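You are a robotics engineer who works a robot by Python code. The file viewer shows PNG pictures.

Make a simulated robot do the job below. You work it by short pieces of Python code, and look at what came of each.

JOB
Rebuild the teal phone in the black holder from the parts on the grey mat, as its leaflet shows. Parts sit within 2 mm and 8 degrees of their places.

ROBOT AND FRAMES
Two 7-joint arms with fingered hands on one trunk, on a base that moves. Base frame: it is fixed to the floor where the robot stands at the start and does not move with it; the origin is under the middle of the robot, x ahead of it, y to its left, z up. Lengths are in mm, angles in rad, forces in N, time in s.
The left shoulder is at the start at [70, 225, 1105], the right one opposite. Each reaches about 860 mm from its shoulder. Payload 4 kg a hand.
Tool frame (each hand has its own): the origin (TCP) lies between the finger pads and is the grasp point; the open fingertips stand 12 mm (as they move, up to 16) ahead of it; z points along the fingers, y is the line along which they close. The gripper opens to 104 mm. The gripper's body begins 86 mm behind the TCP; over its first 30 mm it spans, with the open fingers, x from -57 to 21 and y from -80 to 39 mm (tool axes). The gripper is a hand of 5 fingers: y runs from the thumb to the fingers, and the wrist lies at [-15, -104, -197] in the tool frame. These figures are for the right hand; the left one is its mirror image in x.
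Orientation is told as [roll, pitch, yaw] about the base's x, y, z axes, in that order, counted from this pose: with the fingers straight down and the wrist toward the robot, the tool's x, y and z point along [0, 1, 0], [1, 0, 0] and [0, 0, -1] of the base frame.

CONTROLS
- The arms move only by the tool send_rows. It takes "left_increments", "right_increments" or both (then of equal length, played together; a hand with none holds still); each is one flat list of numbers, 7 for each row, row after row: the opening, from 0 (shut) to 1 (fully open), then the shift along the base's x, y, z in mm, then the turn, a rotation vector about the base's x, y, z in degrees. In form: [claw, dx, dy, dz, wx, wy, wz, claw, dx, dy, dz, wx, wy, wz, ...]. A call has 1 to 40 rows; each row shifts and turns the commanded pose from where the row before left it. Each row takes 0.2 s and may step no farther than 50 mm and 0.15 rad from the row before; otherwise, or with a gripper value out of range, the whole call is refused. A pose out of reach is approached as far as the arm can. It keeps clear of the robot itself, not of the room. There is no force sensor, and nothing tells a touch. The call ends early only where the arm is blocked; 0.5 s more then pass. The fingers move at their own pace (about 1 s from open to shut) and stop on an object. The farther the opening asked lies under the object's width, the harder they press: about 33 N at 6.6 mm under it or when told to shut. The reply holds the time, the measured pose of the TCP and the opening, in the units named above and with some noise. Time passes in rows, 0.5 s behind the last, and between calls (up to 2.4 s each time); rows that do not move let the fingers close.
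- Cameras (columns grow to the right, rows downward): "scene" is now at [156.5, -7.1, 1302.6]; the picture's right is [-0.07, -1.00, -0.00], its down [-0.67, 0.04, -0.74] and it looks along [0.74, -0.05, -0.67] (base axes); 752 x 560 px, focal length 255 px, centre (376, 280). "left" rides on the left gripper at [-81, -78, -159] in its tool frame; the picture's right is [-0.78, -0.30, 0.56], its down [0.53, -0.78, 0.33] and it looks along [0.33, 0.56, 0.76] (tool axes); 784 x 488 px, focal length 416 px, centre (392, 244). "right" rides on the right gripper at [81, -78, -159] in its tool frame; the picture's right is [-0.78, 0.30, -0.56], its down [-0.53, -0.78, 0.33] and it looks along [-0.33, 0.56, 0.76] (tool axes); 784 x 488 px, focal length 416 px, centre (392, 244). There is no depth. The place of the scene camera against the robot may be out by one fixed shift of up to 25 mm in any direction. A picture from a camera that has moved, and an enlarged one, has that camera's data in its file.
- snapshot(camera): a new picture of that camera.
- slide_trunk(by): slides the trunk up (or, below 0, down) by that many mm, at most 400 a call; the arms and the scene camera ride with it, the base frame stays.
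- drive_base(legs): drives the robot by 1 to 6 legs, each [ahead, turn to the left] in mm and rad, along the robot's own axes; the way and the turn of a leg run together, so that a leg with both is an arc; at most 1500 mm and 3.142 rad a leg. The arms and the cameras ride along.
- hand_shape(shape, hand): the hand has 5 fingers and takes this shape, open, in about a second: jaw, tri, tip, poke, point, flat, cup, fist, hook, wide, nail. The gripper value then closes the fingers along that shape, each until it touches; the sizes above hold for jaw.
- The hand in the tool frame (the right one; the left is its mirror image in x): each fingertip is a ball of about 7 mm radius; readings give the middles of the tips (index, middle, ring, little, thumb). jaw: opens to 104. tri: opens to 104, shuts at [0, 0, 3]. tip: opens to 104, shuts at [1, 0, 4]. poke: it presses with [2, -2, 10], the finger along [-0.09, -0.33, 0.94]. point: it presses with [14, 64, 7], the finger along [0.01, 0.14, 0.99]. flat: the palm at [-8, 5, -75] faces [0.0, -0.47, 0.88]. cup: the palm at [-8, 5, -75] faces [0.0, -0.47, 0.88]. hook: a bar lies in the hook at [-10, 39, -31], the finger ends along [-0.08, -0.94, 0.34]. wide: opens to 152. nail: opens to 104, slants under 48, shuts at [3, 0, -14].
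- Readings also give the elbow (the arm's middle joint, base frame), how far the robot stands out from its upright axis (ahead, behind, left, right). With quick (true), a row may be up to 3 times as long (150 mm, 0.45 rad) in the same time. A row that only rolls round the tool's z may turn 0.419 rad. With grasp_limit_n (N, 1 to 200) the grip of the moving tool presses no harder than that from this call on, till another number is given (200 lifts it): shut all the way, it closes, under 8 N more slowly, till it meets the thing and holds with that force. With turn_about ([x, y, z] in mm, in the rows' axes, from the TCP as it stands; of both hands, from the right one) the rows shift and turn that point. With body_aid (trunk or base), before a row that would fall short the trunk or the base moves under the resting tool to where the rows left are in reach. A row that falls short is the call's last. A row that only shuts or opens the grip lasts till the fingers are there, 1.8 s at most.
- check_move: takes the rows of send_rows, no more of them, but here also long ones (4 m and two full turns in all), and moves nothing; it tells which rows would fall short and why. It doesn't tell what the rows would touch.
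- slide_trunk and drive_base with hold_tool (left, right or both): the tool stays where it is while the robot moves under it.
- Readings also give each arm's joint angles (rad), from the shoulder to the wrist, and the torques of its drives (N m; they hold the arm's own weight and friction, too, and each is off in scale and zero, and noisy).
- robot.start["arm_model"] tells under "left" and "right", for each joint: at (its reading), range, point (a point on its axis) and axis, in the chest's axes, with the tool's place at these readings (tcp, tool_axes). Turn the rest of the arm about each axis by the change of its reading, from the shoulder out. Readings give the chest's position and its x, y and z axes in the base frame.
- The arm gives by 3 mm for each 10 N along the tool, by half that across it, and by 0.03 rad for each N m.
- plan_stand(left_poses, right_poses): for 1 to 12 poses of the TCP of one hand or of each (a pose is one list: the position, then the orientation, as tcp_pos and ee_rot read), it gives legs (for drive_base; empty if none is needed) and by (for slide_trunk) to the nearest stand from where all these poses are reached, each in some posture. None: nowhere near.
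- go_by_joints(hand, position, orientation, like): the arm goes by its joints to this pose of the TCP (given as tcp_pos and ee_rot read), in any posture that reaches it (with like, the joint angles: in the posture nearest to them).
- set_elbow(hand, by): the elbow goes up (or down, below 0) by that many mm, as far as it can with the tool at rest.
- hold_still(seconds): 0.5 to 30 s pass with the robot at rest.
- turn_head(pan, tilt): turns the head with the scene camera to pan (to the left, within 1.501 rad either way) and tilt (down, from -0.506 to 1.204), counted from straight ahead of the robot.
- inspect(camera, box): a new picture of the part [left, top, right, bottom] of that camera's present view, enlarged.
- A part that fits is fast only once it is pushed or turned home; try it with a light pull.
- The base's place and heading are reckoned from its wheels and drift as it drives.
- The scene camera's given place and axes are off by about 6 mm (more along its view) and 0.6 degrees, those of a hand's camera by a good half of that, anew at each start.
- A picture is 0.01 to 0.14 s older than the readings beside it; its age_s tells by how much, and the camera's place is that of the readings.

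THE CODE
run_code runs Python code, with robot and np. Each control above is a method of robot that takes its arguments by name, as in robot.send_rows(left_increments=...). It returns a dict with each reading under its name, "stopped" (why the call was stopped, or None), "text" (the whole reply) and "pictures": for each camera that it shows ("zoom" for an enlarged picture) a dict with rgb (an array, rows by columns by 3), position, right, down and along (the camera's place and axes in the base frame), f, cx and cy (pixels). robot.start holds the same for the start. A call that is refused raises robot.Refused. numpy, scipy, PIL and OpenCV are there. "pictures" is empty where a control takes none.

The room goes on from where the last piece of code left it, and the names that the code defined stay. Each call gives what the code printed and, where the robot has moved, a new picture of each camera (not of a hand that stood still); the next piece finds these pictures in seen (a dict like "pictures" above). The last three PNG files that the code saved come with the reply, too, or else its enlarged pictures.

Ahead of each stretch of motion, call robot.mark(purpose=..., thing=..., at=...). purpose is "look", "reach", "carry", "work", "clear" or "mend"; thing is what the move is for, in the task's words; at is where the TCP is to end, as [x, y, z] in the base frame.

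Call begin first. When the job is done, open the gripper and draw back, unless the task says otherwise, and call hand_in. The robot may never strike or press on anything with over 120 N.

Request:
begin()

```text
The code runs in /workdir/runs/start0.
time_s: 0.0
left_tcp_pos: [487.9, 146.7, 1141.8]
left_ee_rot: [0.0, 0.0, 0.001]
left_finger_gap: 103.5
left_shape: jaw
left_fingertips: [[-6.2, 57.6, 2.9], [10.9, 59.4, 4.2], [28.0, 59.7, -0.5], [43.7, 57.1, -19.0], [-0.4, -59.3, 1.8]]
left_joint angles: [1.749, 0.656, -0.988, 1.937, 1.311, -1.953, 1.122]
left_joint torques: [13.72, -0.49, 5.99, -1.41, -0.58, 0.52, 0.06]
left_elbow: [335.5, 414.1, 1162.1]
right_tcp_pos: [432.7, -318.7, 1160.7]
right_ee_rot: [-0.001, -0.002, 0.0]
right_finger_gap: 103.9
right_shape: jaw
right_fingertips: [[5.7, 57.6, 3.4], [-10.7, 58.7, 3.6], [-28.1, 58.9, 0.3], [-43.2, 56.3, -19.2], [0.1, -59.4, 1.8]]
right_joint angles: [1.585, 1.093, -0.632, 2.009, -1.682, 2.009, -2.382]
right_joint torques: [10.94, -0.59, 4.02, -0.74, -0.64, -0.76, -0.15]
right_elbow: [232.2, -513.6, 1125.4]
trunk travel left (down, up): [-600.0, 340.0]
robot x, y, heading: [-2.8, -1.6, 0.002]
stands out: [564.0, 270.0, 489.0, 592.0]
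chest position: [-0.2, 0.1, 1106.5]
chest axes: [[1.0, 0.0, -0.0002], [0.0, 1.0, 0.0001], [0.0002, -0.0001, 1.0]]
head pan, tilt: [-0.066, 0.733]
at 0 s; pictures: scene, right, left
```

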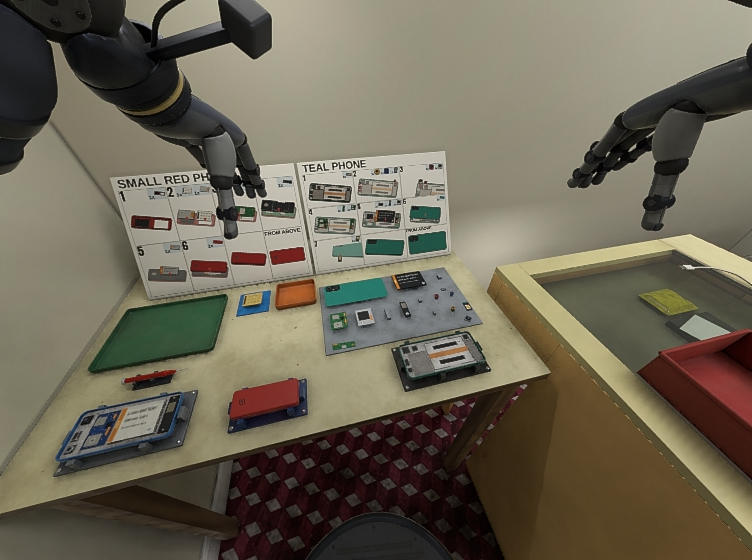

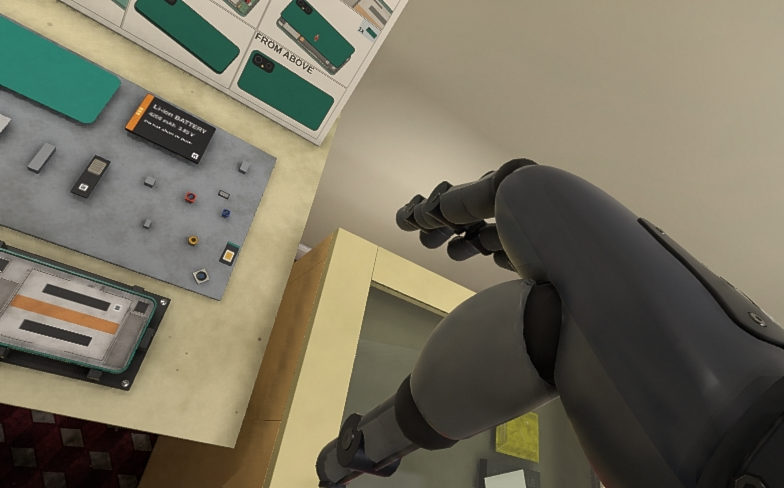

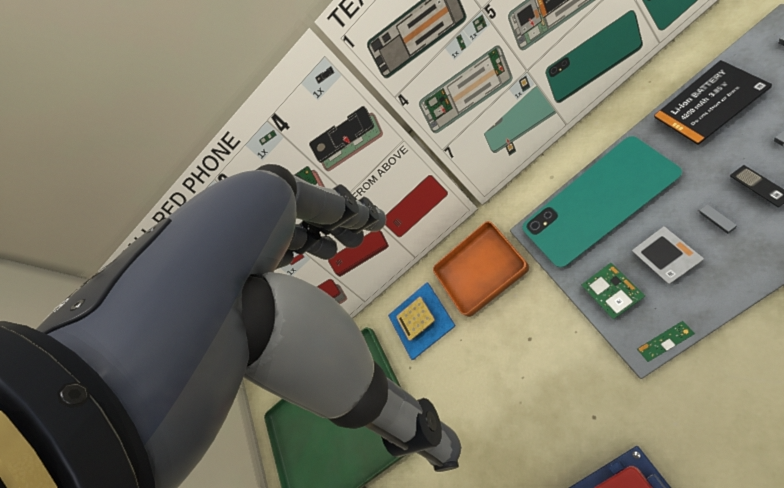

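```python
import os
print(os.getcwd())
print(robot.start.keys())
for k,v in robot.start.items():
    if k not in('pictures','text'): print(k, v)
for c,p in robot.start['pictures'].items():
    print(c,{k:v for k,v in p.items() if k!='rgb'})
r=robot.inspect(camera='scene', box=[290,145,460,280])
print(r['text'])
r2=robot.inspect(camera='scene', box=[315,260,495,395])
```

```text
/workdir/runs/start0
dict_keys(['stopped', 'text', 'time_s', 'left_tcp_pos', 'left_ee_rot', 'left_finger_gap', 'left_shape', 'left_fingertips', 'left_joint angles', 'left_joint torques', 'left_elbow', 'right_tcp_pos', 'right_ee_rot', 'right_finger_gap', 'right_shape', 'right_fingertips', 'right_joint angles', 'right_joint torques', 'right_elbow', 'trunk travel left (down, up)', 'robot x, y, heading', 'stands out', 'chest position', 'chest axes', 'head pan, tilt', 'pictures', 'arm_model'])
stopped None
time_s 0.0
left_tcp_pos [487.9, 146.7, 1141.8]
left_ee_rot [0.0, 0.0, 0.001]
left_finger_gap 103.5
left_shape jaw
left_fingertips [[-6.2, 57.6, 2.9], [10.9, 59.4, 4.2], [28.0, 59.7, -0.5], [43.7, 57.1, -19.0], [-0.4, -59.3, 1.8]]
left_joint angles [1.749, 0.656, -0.988, 1.937, 1.311, -1.953, 1.122]
left_joint torques [13.72, -0.49, 5.99, -1.41, -0.58, 0.52, 0.06]
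left_elbow [335.5, 414.1, 1162.1]
right_tcp_pos [432.7, -318.7, 1160.7]
right_ee_rot [-0.001, -0.002, 0.0]
right_finger_gap 103.9
right_shape jaw
right_fingertips [[5.7, 57.6, 3.4], [-10.7, 58.7, 3.6], [-28.1, 58.9, 0.3], [-43.2, 56.3, -19.2], [0.1, -59.4, 1.8]]
right_joint angles [1.585, 1.093, -0.632, 2.009, -1.682, 2.009, -2.382]
right_joint torques [10.94, -0.59, 4.02, -0.74, -0.64, -0.76, -0.15]
right_elbow [232.2, -513.6, 1125.4]
trunk travel left (down, up) [-600.0, 340.0]
robot x, y, heading [-2.8, -1.6, 0.002]
stands out [564.0, 270.0, 489.0, 592.0]
chest position [-0.2, 0.1, 1106.5]
chest axes [[1.0, 0.0, -0.0002], [0.0, 1.0, 0.0001], [0.0002, -0.0001, 1.0]]
head pan, tilt [-0.066, 0.733]
arm_model {'left': {'at': [1.74899, 0.65624, -0.98786, 1.93697, 1.31022, -1.9525, 1.12277], 'range': [[-1.15192, 2.96706], [-0.40143, 2.56563], [-2.56563, 2.56563], [0.03491, 2.51327], [-2.86234, 2.86234], [-2.00713, 2.00713], [-3.00197, 3.00197]], 'point': [[69.8, 155.1, 0.1], [69.8, 225.1, 0.1], [147.0, 285.5, 14.0], [335.2, 413.2, 59.1], [362.3, 336.9, 119.8], [382.9, 160.7, 233.6], [416.0, 160.7, 189.7]], 'axis': [[0.0, -1.0, 0.0001], [-0.1774, 0.0001, 0.9841], [-0.7797, -0.6102, -0.1405], [0.4787, -0.4361, -0.762], [-0.0977, 0.8361, -0.5399], [-0.7197, -0.434, -0.5419], [-0.6015, 0.0001, 0.7989]], 'slides': [False, False, False, False, False, False, False], 'tcp': [487.3, 145.6, 36.3], 'tool_axes': [[-0.0007, 1.0, -0.0006], [1.0, 0.0007, -0.0004], [-0.0004, -0.0006, -1.0]]}, 'right': {'at': [1.58511, 1.0931, -0.63163, 2.00922, -1.68267, 2.00957, -2.38307], 'range': [[-1.15192, 2.96706], [-0.40143, 2.56563], [-2.56563, 2.56563], [0.03491, 2.51327], [-2.86234, 2.86234], [-2.00713, 2.00713], [-3.00197, 3.00197]], 'point': [[69.8, -154.9, 0.1], [69.8, -224.9, 0.1], [115.3, -312.8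, 0.8], [231.8, -512.5, 18.6], [271.1, -464.5, 98.5], [327.8, -333.2, 253.4], [360.9, -333.3, 209.5]], 'axis': [[0.0, -1.0, 0.0001], [0.0146, -0.0001, -0.9999], [0.4597, -0.888, 0.0067], [-0.7252, -0.371, 0.58], [0.2689, 0.6228, 0.7347], [-0.549, 0.7259, -0.4144], [0.6022, -0.0004, -0.7984]], 'slides': [False, False, False, False, False, False, False], 'tcp': [432.4, -318.3, 56.2], 'tool_axes': [[0.0003, 1.0, -0.0002], [1.0, -0.0003, 0.0005], [0.0005, -0.0002, -1.0]]}}
scene {'position': array([ 156.5,   -7.1, 1302.6]), 'right': array([-6.690e-02, -9.978e-01, -1.000e-04]), 'down': array([-0.668 ,  0.0448, -0.7428]), 'along': array([ 0.7412, -0.0497, -0.6695]), 'f': 255.0, 'cx': 376.0, 'cy': 280.0, 'age_s': 0.022}
right {'position': array([ 353.3, -237. , 1319.4]), 'right': array([ 0.2962, -0.7758,  0.5571]), 'down': array([-0.7763, -0.5353, -0.3327]), 'along': array([ 0.5564, -0.3339, -0.7609]), 'f': 416.1, 'cx': 392.0, 'cy': 244.0, 'age_s': 0.042}
left {'position': array([ 408.6,   63.7, 1300.2]), 'right': array([-0.2959, -0.777 , -0.5557]), 'down': array([-0.7777,  0.5337, -0.3321]), 'along': array([ 0.5547,  0.3339, -0.7622]), 'f': 416.1, 'cx': 392.0, 'cy': 244.0, 'age_s': 0.044}
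4.15 times; it has an f, cx and cy of its own
at 0 s; pictures: 002_zoom.png, 003_zoom.png
```

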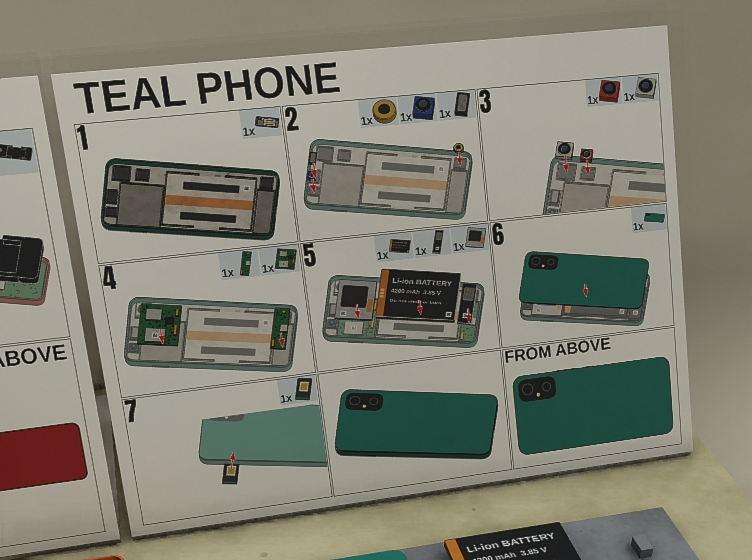

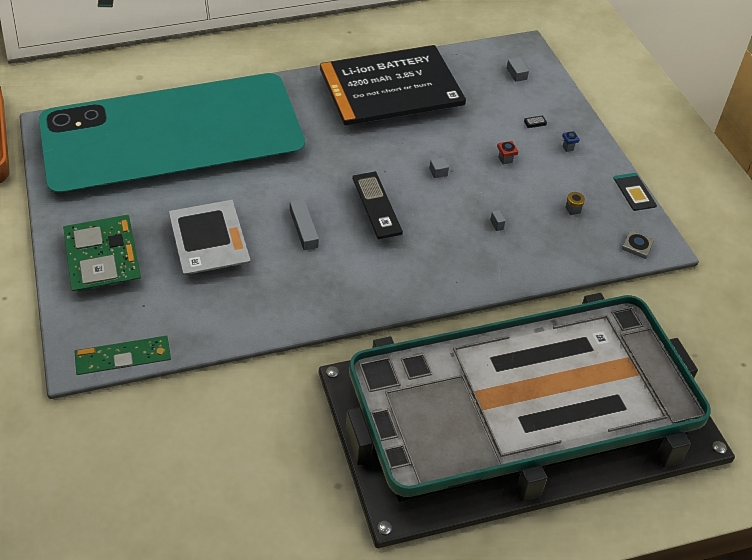

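```python
from PIL import Image
def zoom(cam, box, name=None, up=1):
    r=robot.inspect(camera=cam, box=list(box))
    p=r['pictures']['zoom']
    if name:
        im=Image.fromarray(p['rgb'])
        if up!=1: im=im.resize((int(im.width*up),int(im.height*up)),Image.LANCZOS)
        im.save(name)
    return p
p=zoom('scene',[302,165,362,210],'a.png',1.5)
p=zoom('scene',[350,160,410,205],'b.png',1.5)
p=zoom('scene',[395,158,455,203],'c.png',1.5)
```

```text
at 0 s; pictures: a.png, b.png, c.png
```

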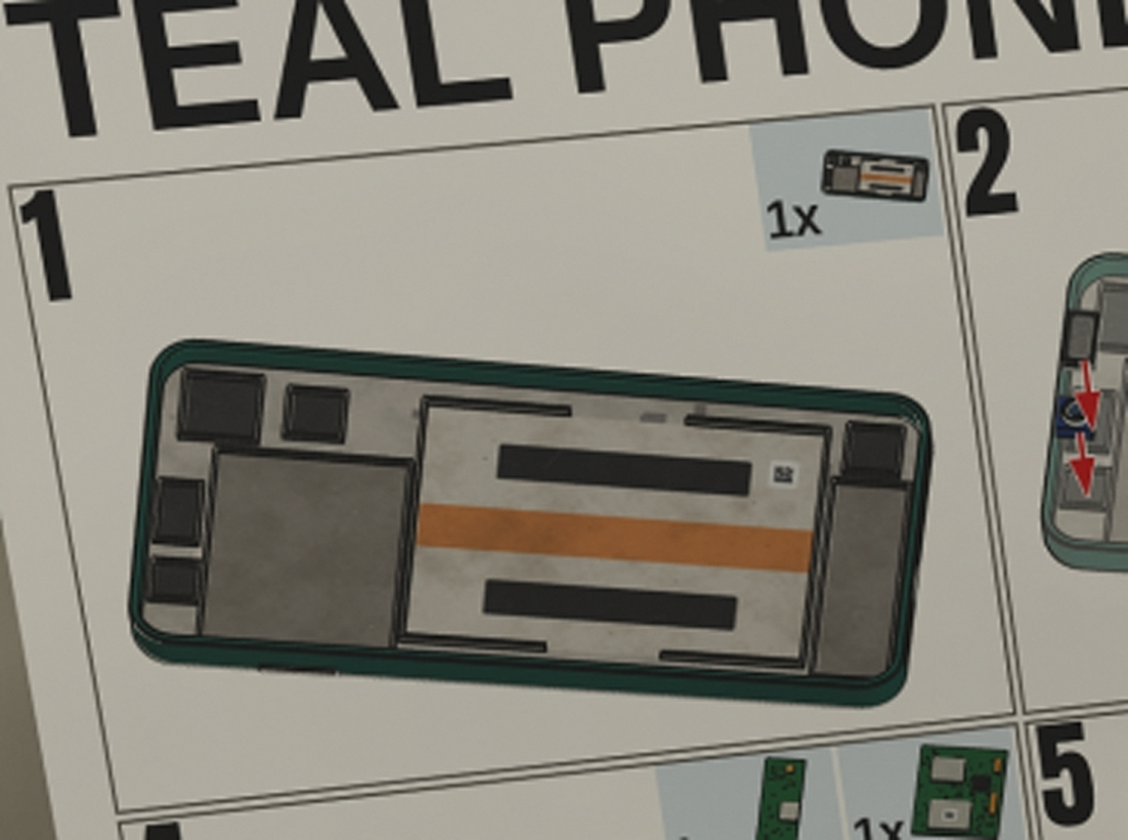

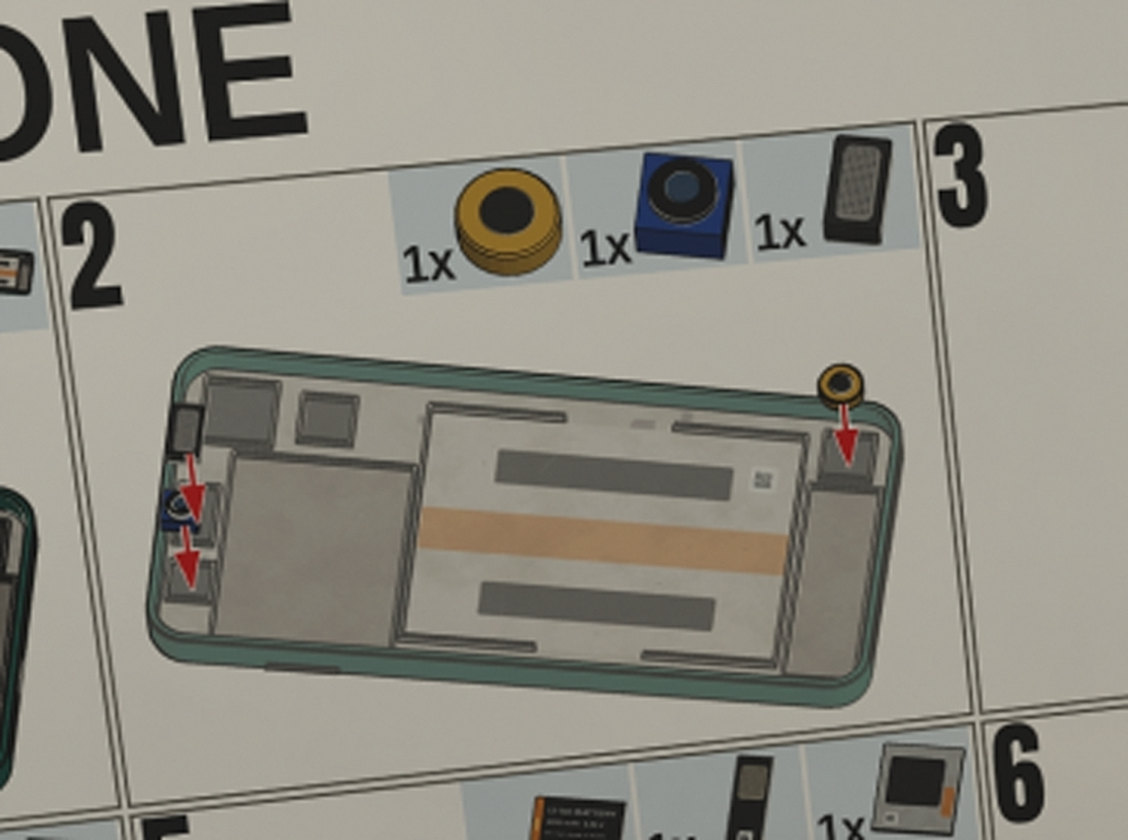

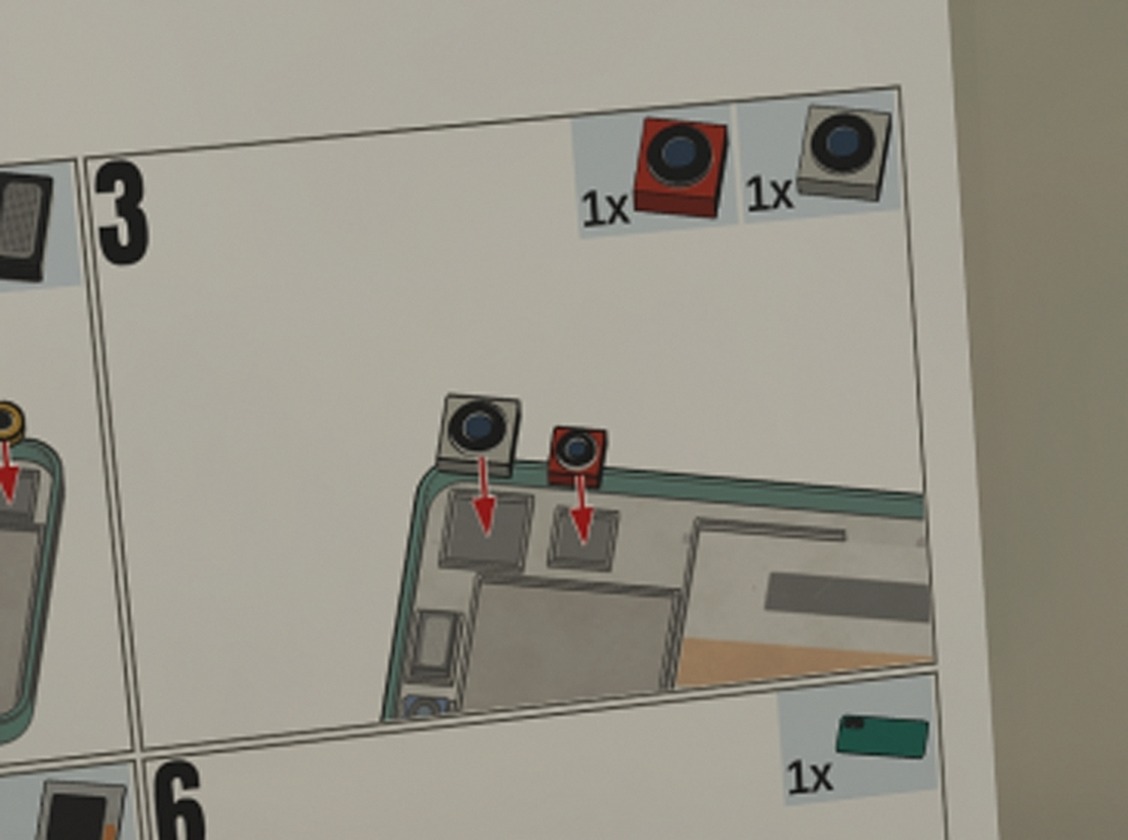

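```python
p=zoom('scene',[305,198,365,243],'a.png',1.5)
p=zoom('scene',[352,193,412,238],'b.png',1.5)
p=zoom('scene',[310,228,370,273],'c.png',1.5)
```

```text
at 0 s; pictures: a.png, b.png, c.png
```

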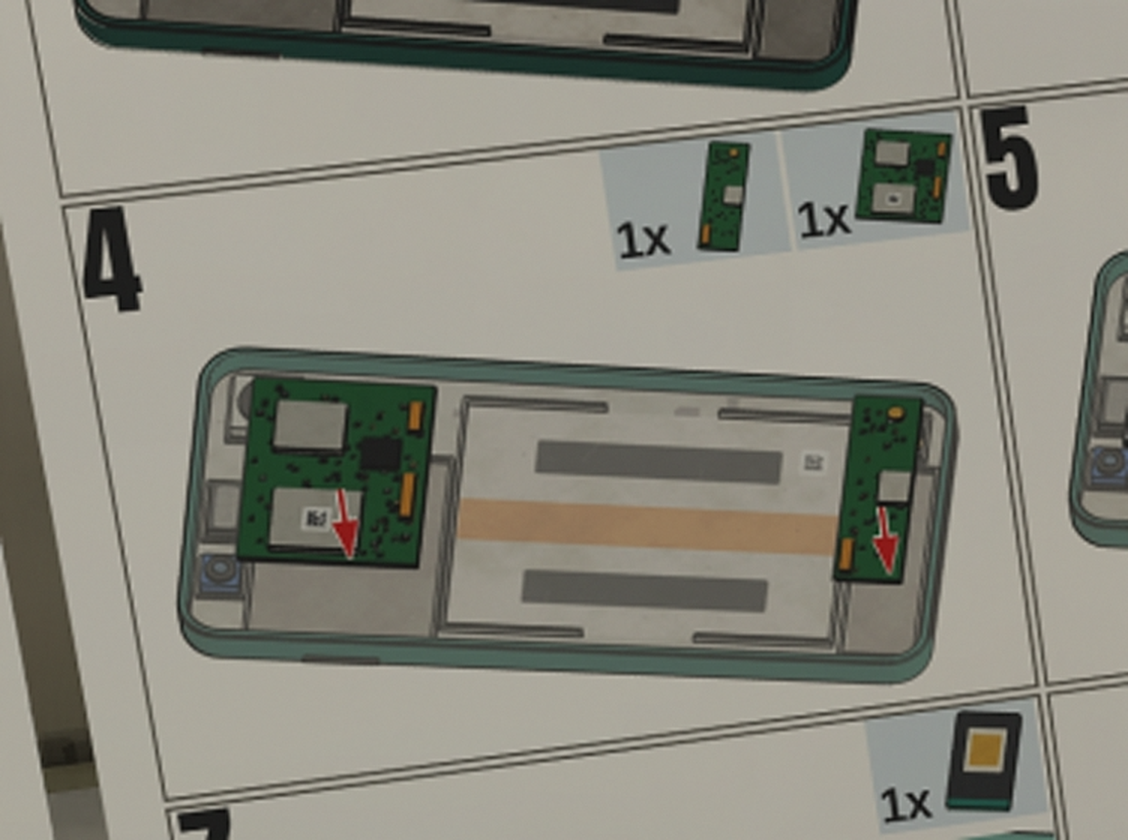

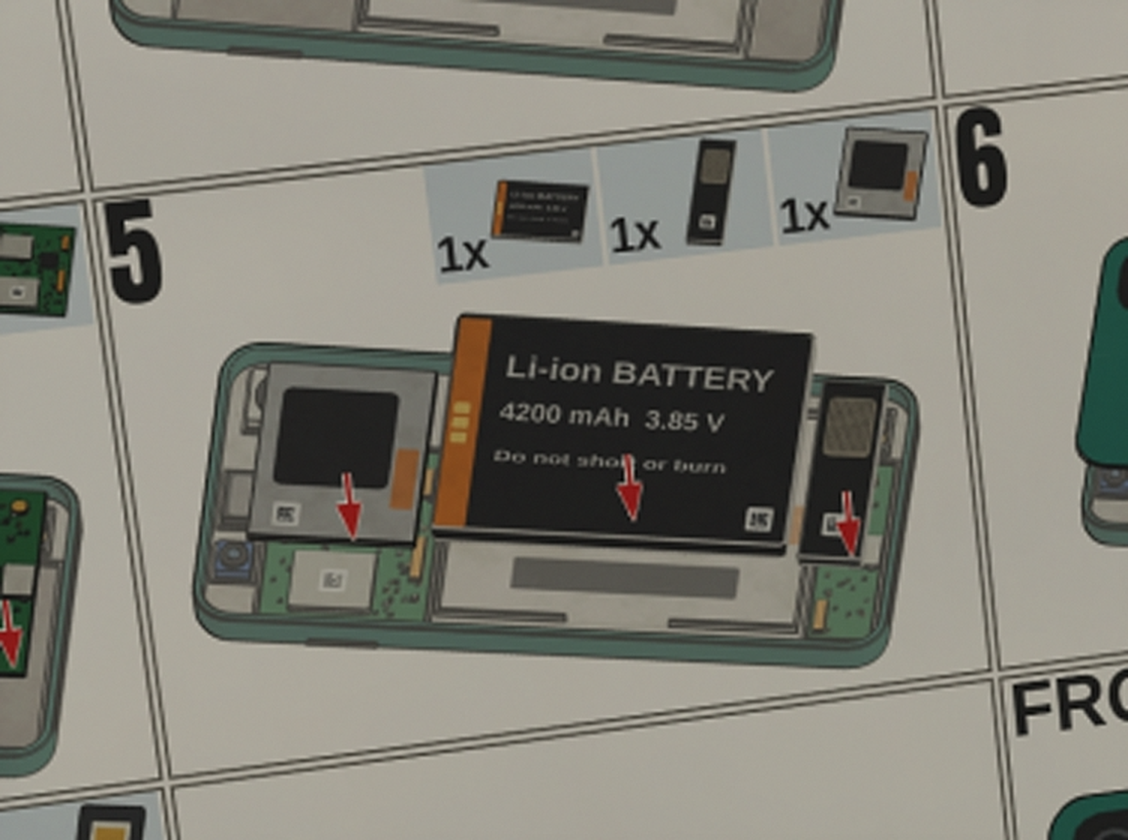

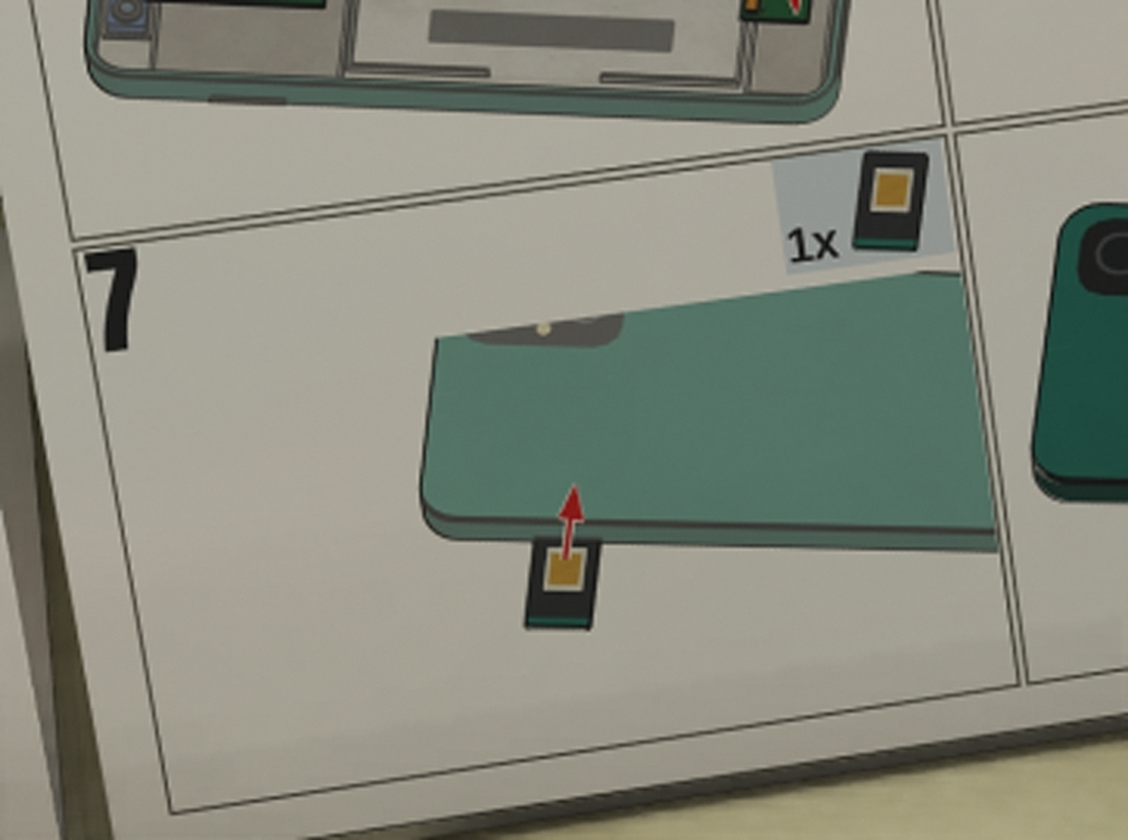

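```python
p=zoom('scene',[425,268,485,325],'a.png',1.5)
p=zoom('scene',[320,300,420,360],'b.png',1.5)
p=zoom('scene',[385,320,495,395],'c.png',1.5)
```

```text
at 0 s; pictures: a.png, b.png, c.png
```

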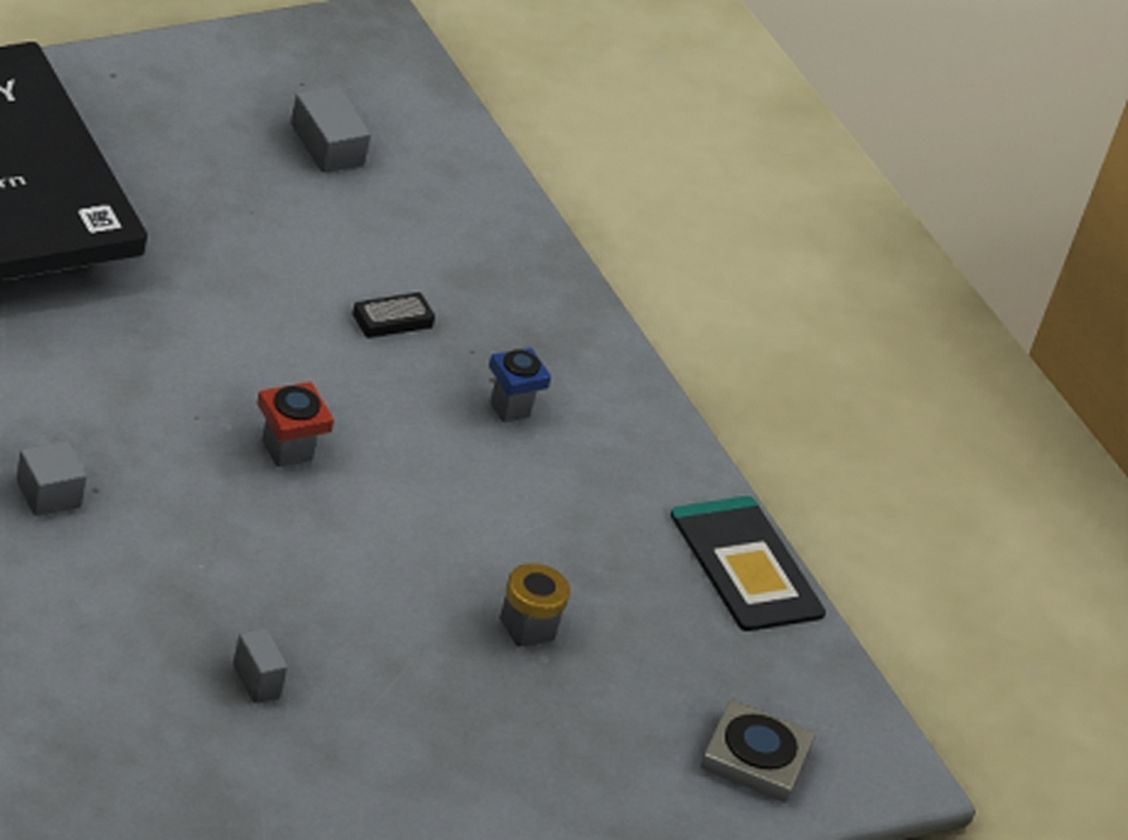

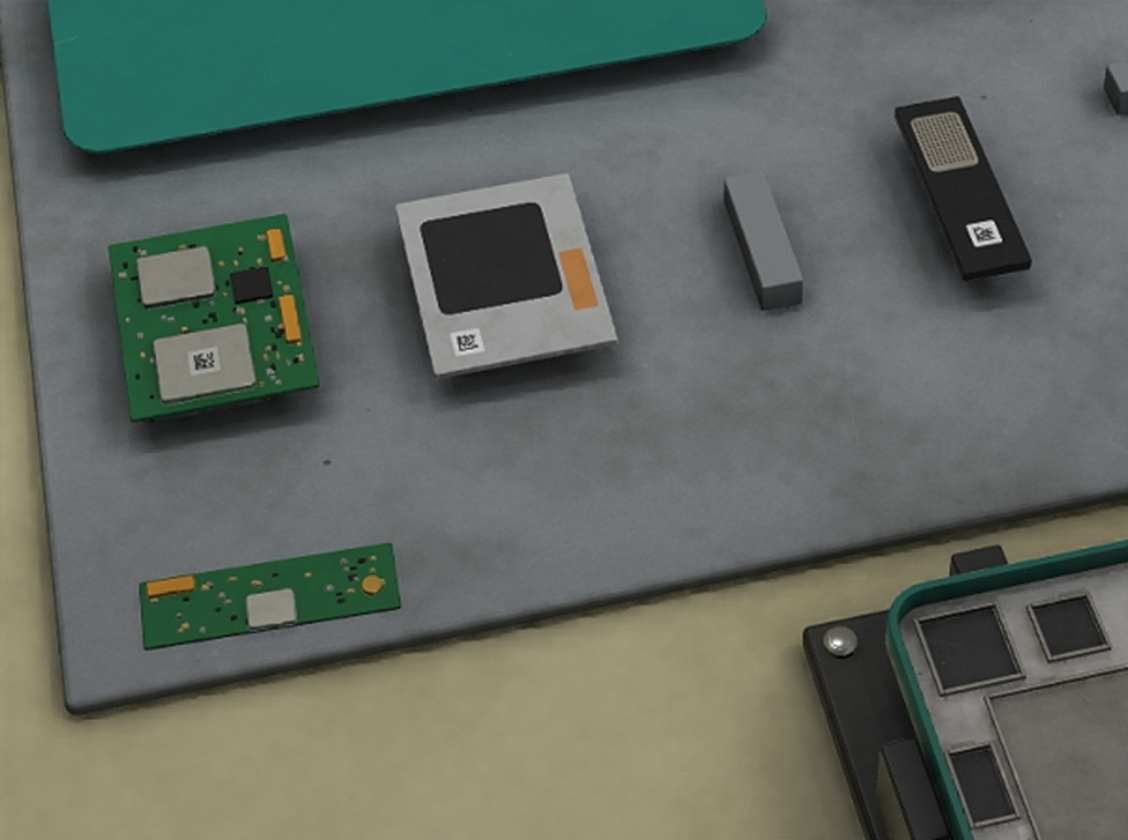

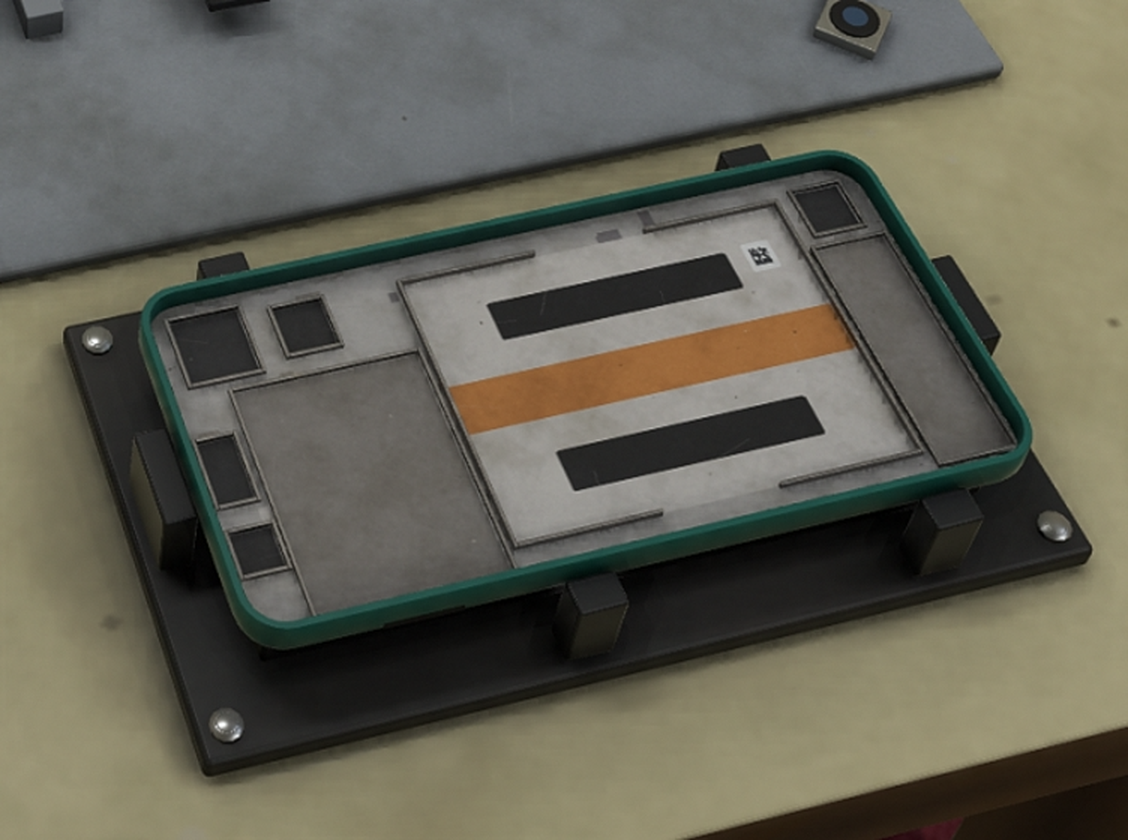

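```python
p=zoom('right',[120,150,300,300],'a.png',1.5)
p=zoom('right',[0,230,200,400],'b.png',1.5)
p=zoom('left',[540,130,784,380],'c.png',1.5)
```

```text
at 0 s; pictures: a.png, b.png, c.png
```

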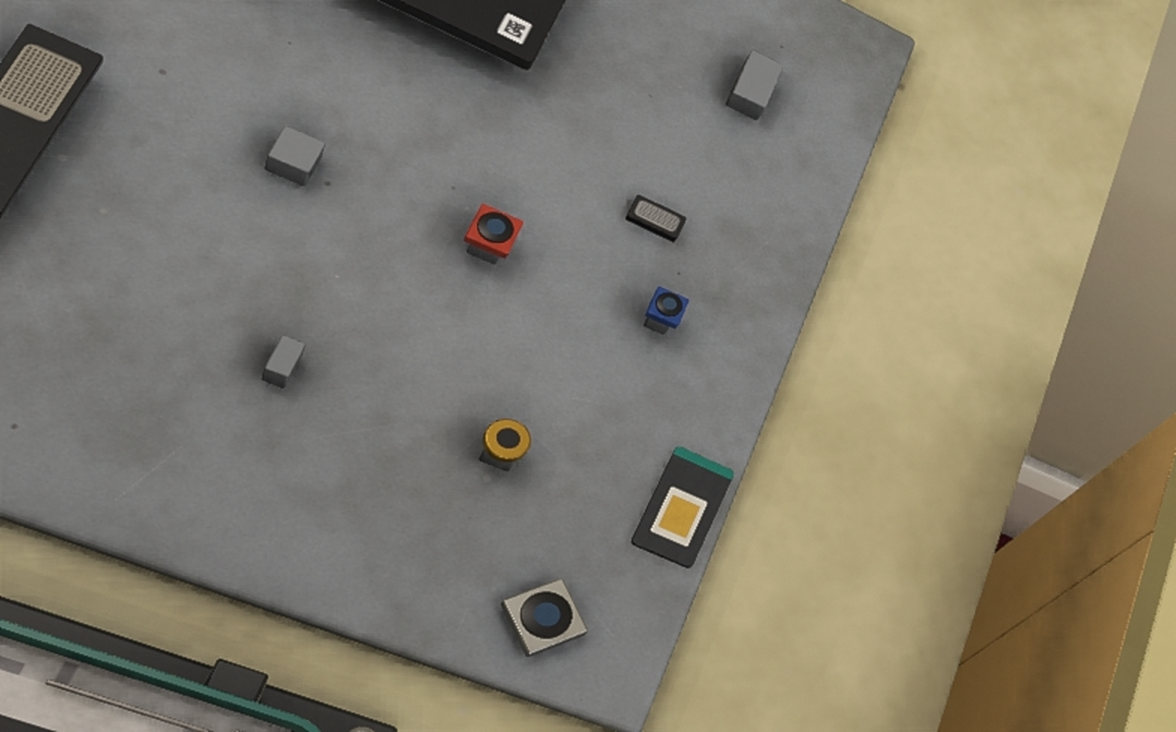

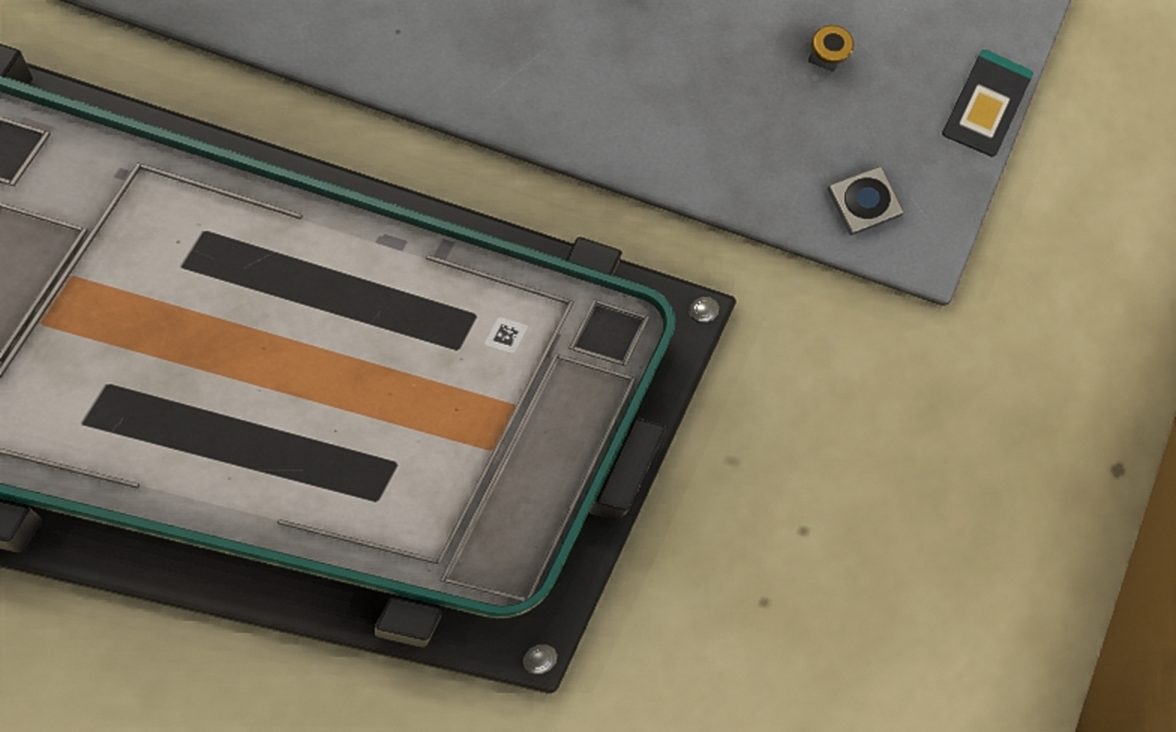

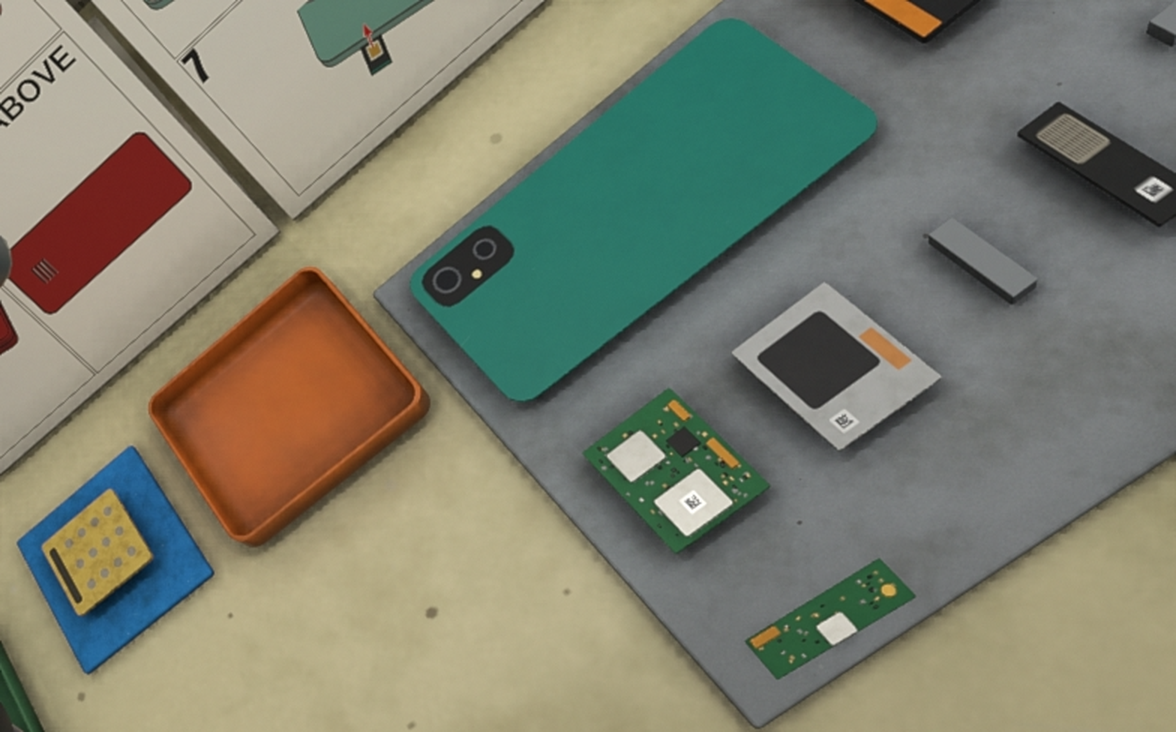

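```python
import cv2, pickle
from scipy.spatial.transform import Rotation as Rot
from scipy.optimize import least_squares
np.set_printoptions(precision=2, suppress=True, linewidth=160)
def camR(p):
    M=np.array([p['right'],p['down'],p['along']],float).T
    U,S,Vt=np.linalg.svd(M); return U@Vt
def ray(p,u,v):
    d=camR(p)@np.array([(u-p['cx'])/p['f'],(v-p['cy'])/p['f'],1.0]); return np.array(p['position'],float), d/np.linalg.norm(d)
def proj(p,X):
    q=(np.atleast_2d(X)-np.array(p['position'],float))@camR(p)
    return np.c_[p['cx']+p['f']*q[:,0]/q[:,2], p['cy']+p['f']*q[:,1]/q[:,2]]
def onz(p,u,v,z):
    o,d=ray(p,u,v); return o+d*(z-o[2])/d[2]
def tri(obs):
    A=np.zeros((3,3));b=np.zeros(3);rs=[]
    for p,u,v in obs:
        o,d=ray(p,u,v);P=np.eye(3)-np.outer(d,d);A+=P;b+=P@o;rs.append((o,P))
    X=np.linalg.solve(A,b); return X,[round(float(np.linalg.norm(P@(X-o))),2) for o,P in rs]
S0=robot.start['pictures']
zz=zoom('scene',[425,268,485,325]); print({k:v for k,v in zz.items() if k!='rgb'}, zz['rgb'].shape)
zz=zoom('right',[120,150,250,231]); print({k:v for k,v in zz.items() if k!='rgb'}, zz['rgb'].shape)
print(tri([(S0['scene'],482.3,323.2),(S0['right'],221,299.7)]))
print(tri([(S0['scene'],443.6,267.4),(S0['right'],276.5,158)]))
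print(tri([(S0['scene'],326,354.8),(S0['left'],642,378)]))
print(tri([(S0['scene'],320,287),(S0['left'],511.5,231)]))
print(tri([(S0['scene'],488,367),(S0['right'],125.5,383)]))
print(tri([(S0['scene'],549,375),(S0['right'],234,447)]))
import time
```

```text
{'position': array([ 156.5,   -7.1, 1302.6]), 'right': array([-0.07, -1.  , -0.  ]), 'down': array([-0.67,  0.04, -0.74]), 'along': array([ 0.74, -0.05, -0.67]), 'f': 2504.9, 'cx': -400.1, 'cy': 117.9, 'age_s': 0.022} (560, 752, 3)
{'position': array([ 353.3, -237. , 1319.4]), 'right': array([ 0.3 , -0.78,  0.56]), 'down': array([-0.78, -0.54, -0.33]), 'along': array([ 0.56, -0.33, -0.76]), 'f': 2506.8, 'cx': 1639.1, 'cy': 566.3, 'age_s': 0.042} (488, 784, 3)
(array([ 509.03, -277.15,  834.42]), [0.83, 0.83])
(array([ 717.38, -241.61,  833.49]), [0.1, 0.1])
(array([458.86,  79.13, 822.03]), [0.05, 0.05])
(array([666.04, 111.78, 825.71]), [0.94, 0.94])
(array([ 395.66, -242.35,  844.64]), [1.19, 1.19])
(array([ 382.54, -367.92,  822.58]), [0.96, 0.96])
at 0 s; pictures: 016_zoom.png, 017_zoom.png
```

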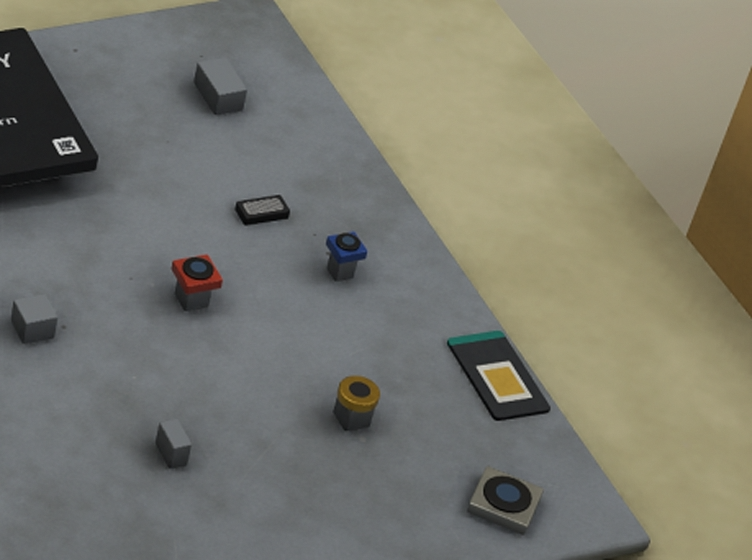

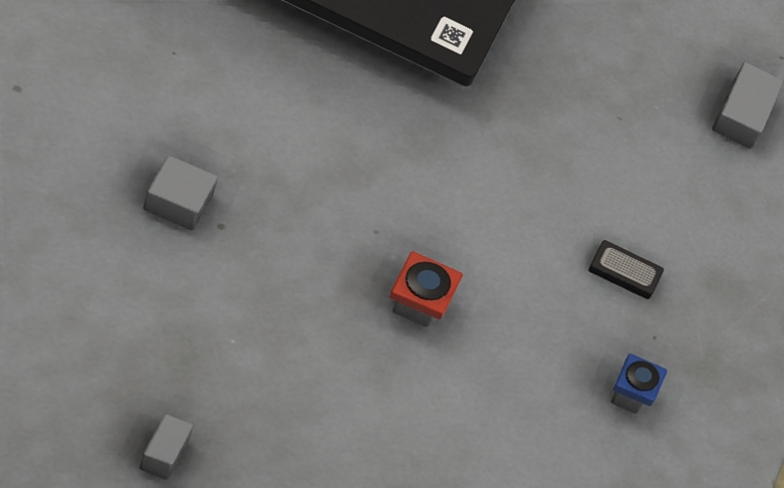

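```python
DIM={'scene':(752,560),'left':(784,488),'right':(784,488)}
def mosaic(cam, box, k=6):
    W,H=DIM[cam]; l,t,r,b=[int(x) for x in box]
    tw,th=int(W/k),int(H/k)
    base=None
    out=np.zeros(((b-t)*k,(r-l)*k,3),np.uint8)
    F=255.0 if cam=='scene' else 416.1
    CX,CY=W/2,H/2
    ps=[]
    for y in range(t,b,th-3):
        for x in range(l,r,tw-3):
            x0=min(x,W-tw);y0=min(y,H-th)
            p=robot.inspect(camera=cam,box=[x0,y0,x0+tw,y0+th])['pictures']['zoom']
            ps.append(p)
            s=F*k/p['f']
            # mosaic coords (continuous, pixel centre at +0.5)
            cxm=(CX-l)*k; cym=(CY-t)*k
            M=np.array([[s,0,cxm-s*p['cx']+0.5*s-0.5],[0,s,cym-s*p['cy']+0.5*s-0.5]])
            w=cv2.warpAffine(p['rgb'],M,(out.shape[1],out.shape[0]),flags=cv2.INTER_CUBIC)
            m=np.zeros(p['rgb'].shape[:2],np.uint8); m[3:-3,3:-3]=255
            m=cv2.warpAffine(m,M,(out.shape[1],out.shape[0]),flags=cv2.INTER_NEAREST)>0
            out[m]=w[m]
    q={kk:np.mean([np.array(p[kk],float) for p in ps],0) for kk in('position','right','down','along')}
    q.update(rgb=out,f=F*k,cx=(CX-l)*k,cy=(CY-t)*k,cam=cam,spread=np.ptp([p['position'] for p in ps],axis=0))
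    return q
def ortho(p,z,xr,yr,res=0.25,C=None,ang=0):
    # picture up = +x, right = -y ; xr=(xmin,xmax), yr=(ymin,ymax)
    xs=np.arange(xr[1],xr[0],-res)-res/2; ys=np.arange(yr[1],yr[0],-res)-res/2
    X,Y=np.meshgrid(xs,ys,indexing='ij')
    if C is not None:
        c,s=np.cos(ang),np.sin(ang); X,Y=C[0]+c*X-s*Y, C[1]+s*X+c*Y
    uv=proj(p,np.c_[X.ravel(),Y.ravel(),np.full(X.size,z)])-0.5
    return cv2.remap(p['rgb'],uv[:,0].reshape(X.shape).astype(np.float32),uv[:,1].reshape(X.shape).astype(np.float32),cv2.INTER_CUBIC)
def grid(im,xr,yr,res,step=20,col=(255,255,0)):
    im=im.copy()
    for x in np.arange(np.ceil(xr[0]/step)*step,xr[1]+1e-6,step):
        r=int(round((xr[1]-x)/res)); cv2.line(im,(0,r),(12,r),col,1); cv2.putText(im,'%g'%x,(14,r+4),0,0.4,col,1)
        for y in np.arange(np.ceil(yr[0]/step)*step,yr[1]+1e-6,step):
            c=int(round((yr[1]-y)/res)); cv2.drawMarker(im,(c,r),col,cv2.MARKER_CROSS,5,1)
    for y in np.arange(np.ceil(yr[0]/step)*step,yr[1]+1e-6,step):
        c=int(round((yr[1]-y)/res)); cv2.line(im,(c,0),(c,12),col,1); cv2.putText(im,'%g'%y,(c-14,24),0,0.4,col,1)
    return im
def save(im,n): Image.fromarray(im).save(n)
t0=time.time()
MS0=mosaic('scene',[290,145,560,400]); MR0=mosaic('right',[0,0,350,460]); ML0=mosaic('left',[430,0,784,400])
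print(time.time()-t0, MS0['spread'],MR0['spread'])
pickle.dump((MS0,MR0,ML0),open('m0.pkl','wb'))
xr=(340,740);yr=(-320,140)
for n,p in (('a',MS0),('b',MR0),('c',ML0)):
    save(grid(ortho(p,830,xr,yr,0.4),xr,yr,0.4,40),n+'.png')
```

```text
46.53232550621033 [0. 0. 0.] [0. 0. 0.]
at 0 s; pictures: a.png, b.png, c.png
```

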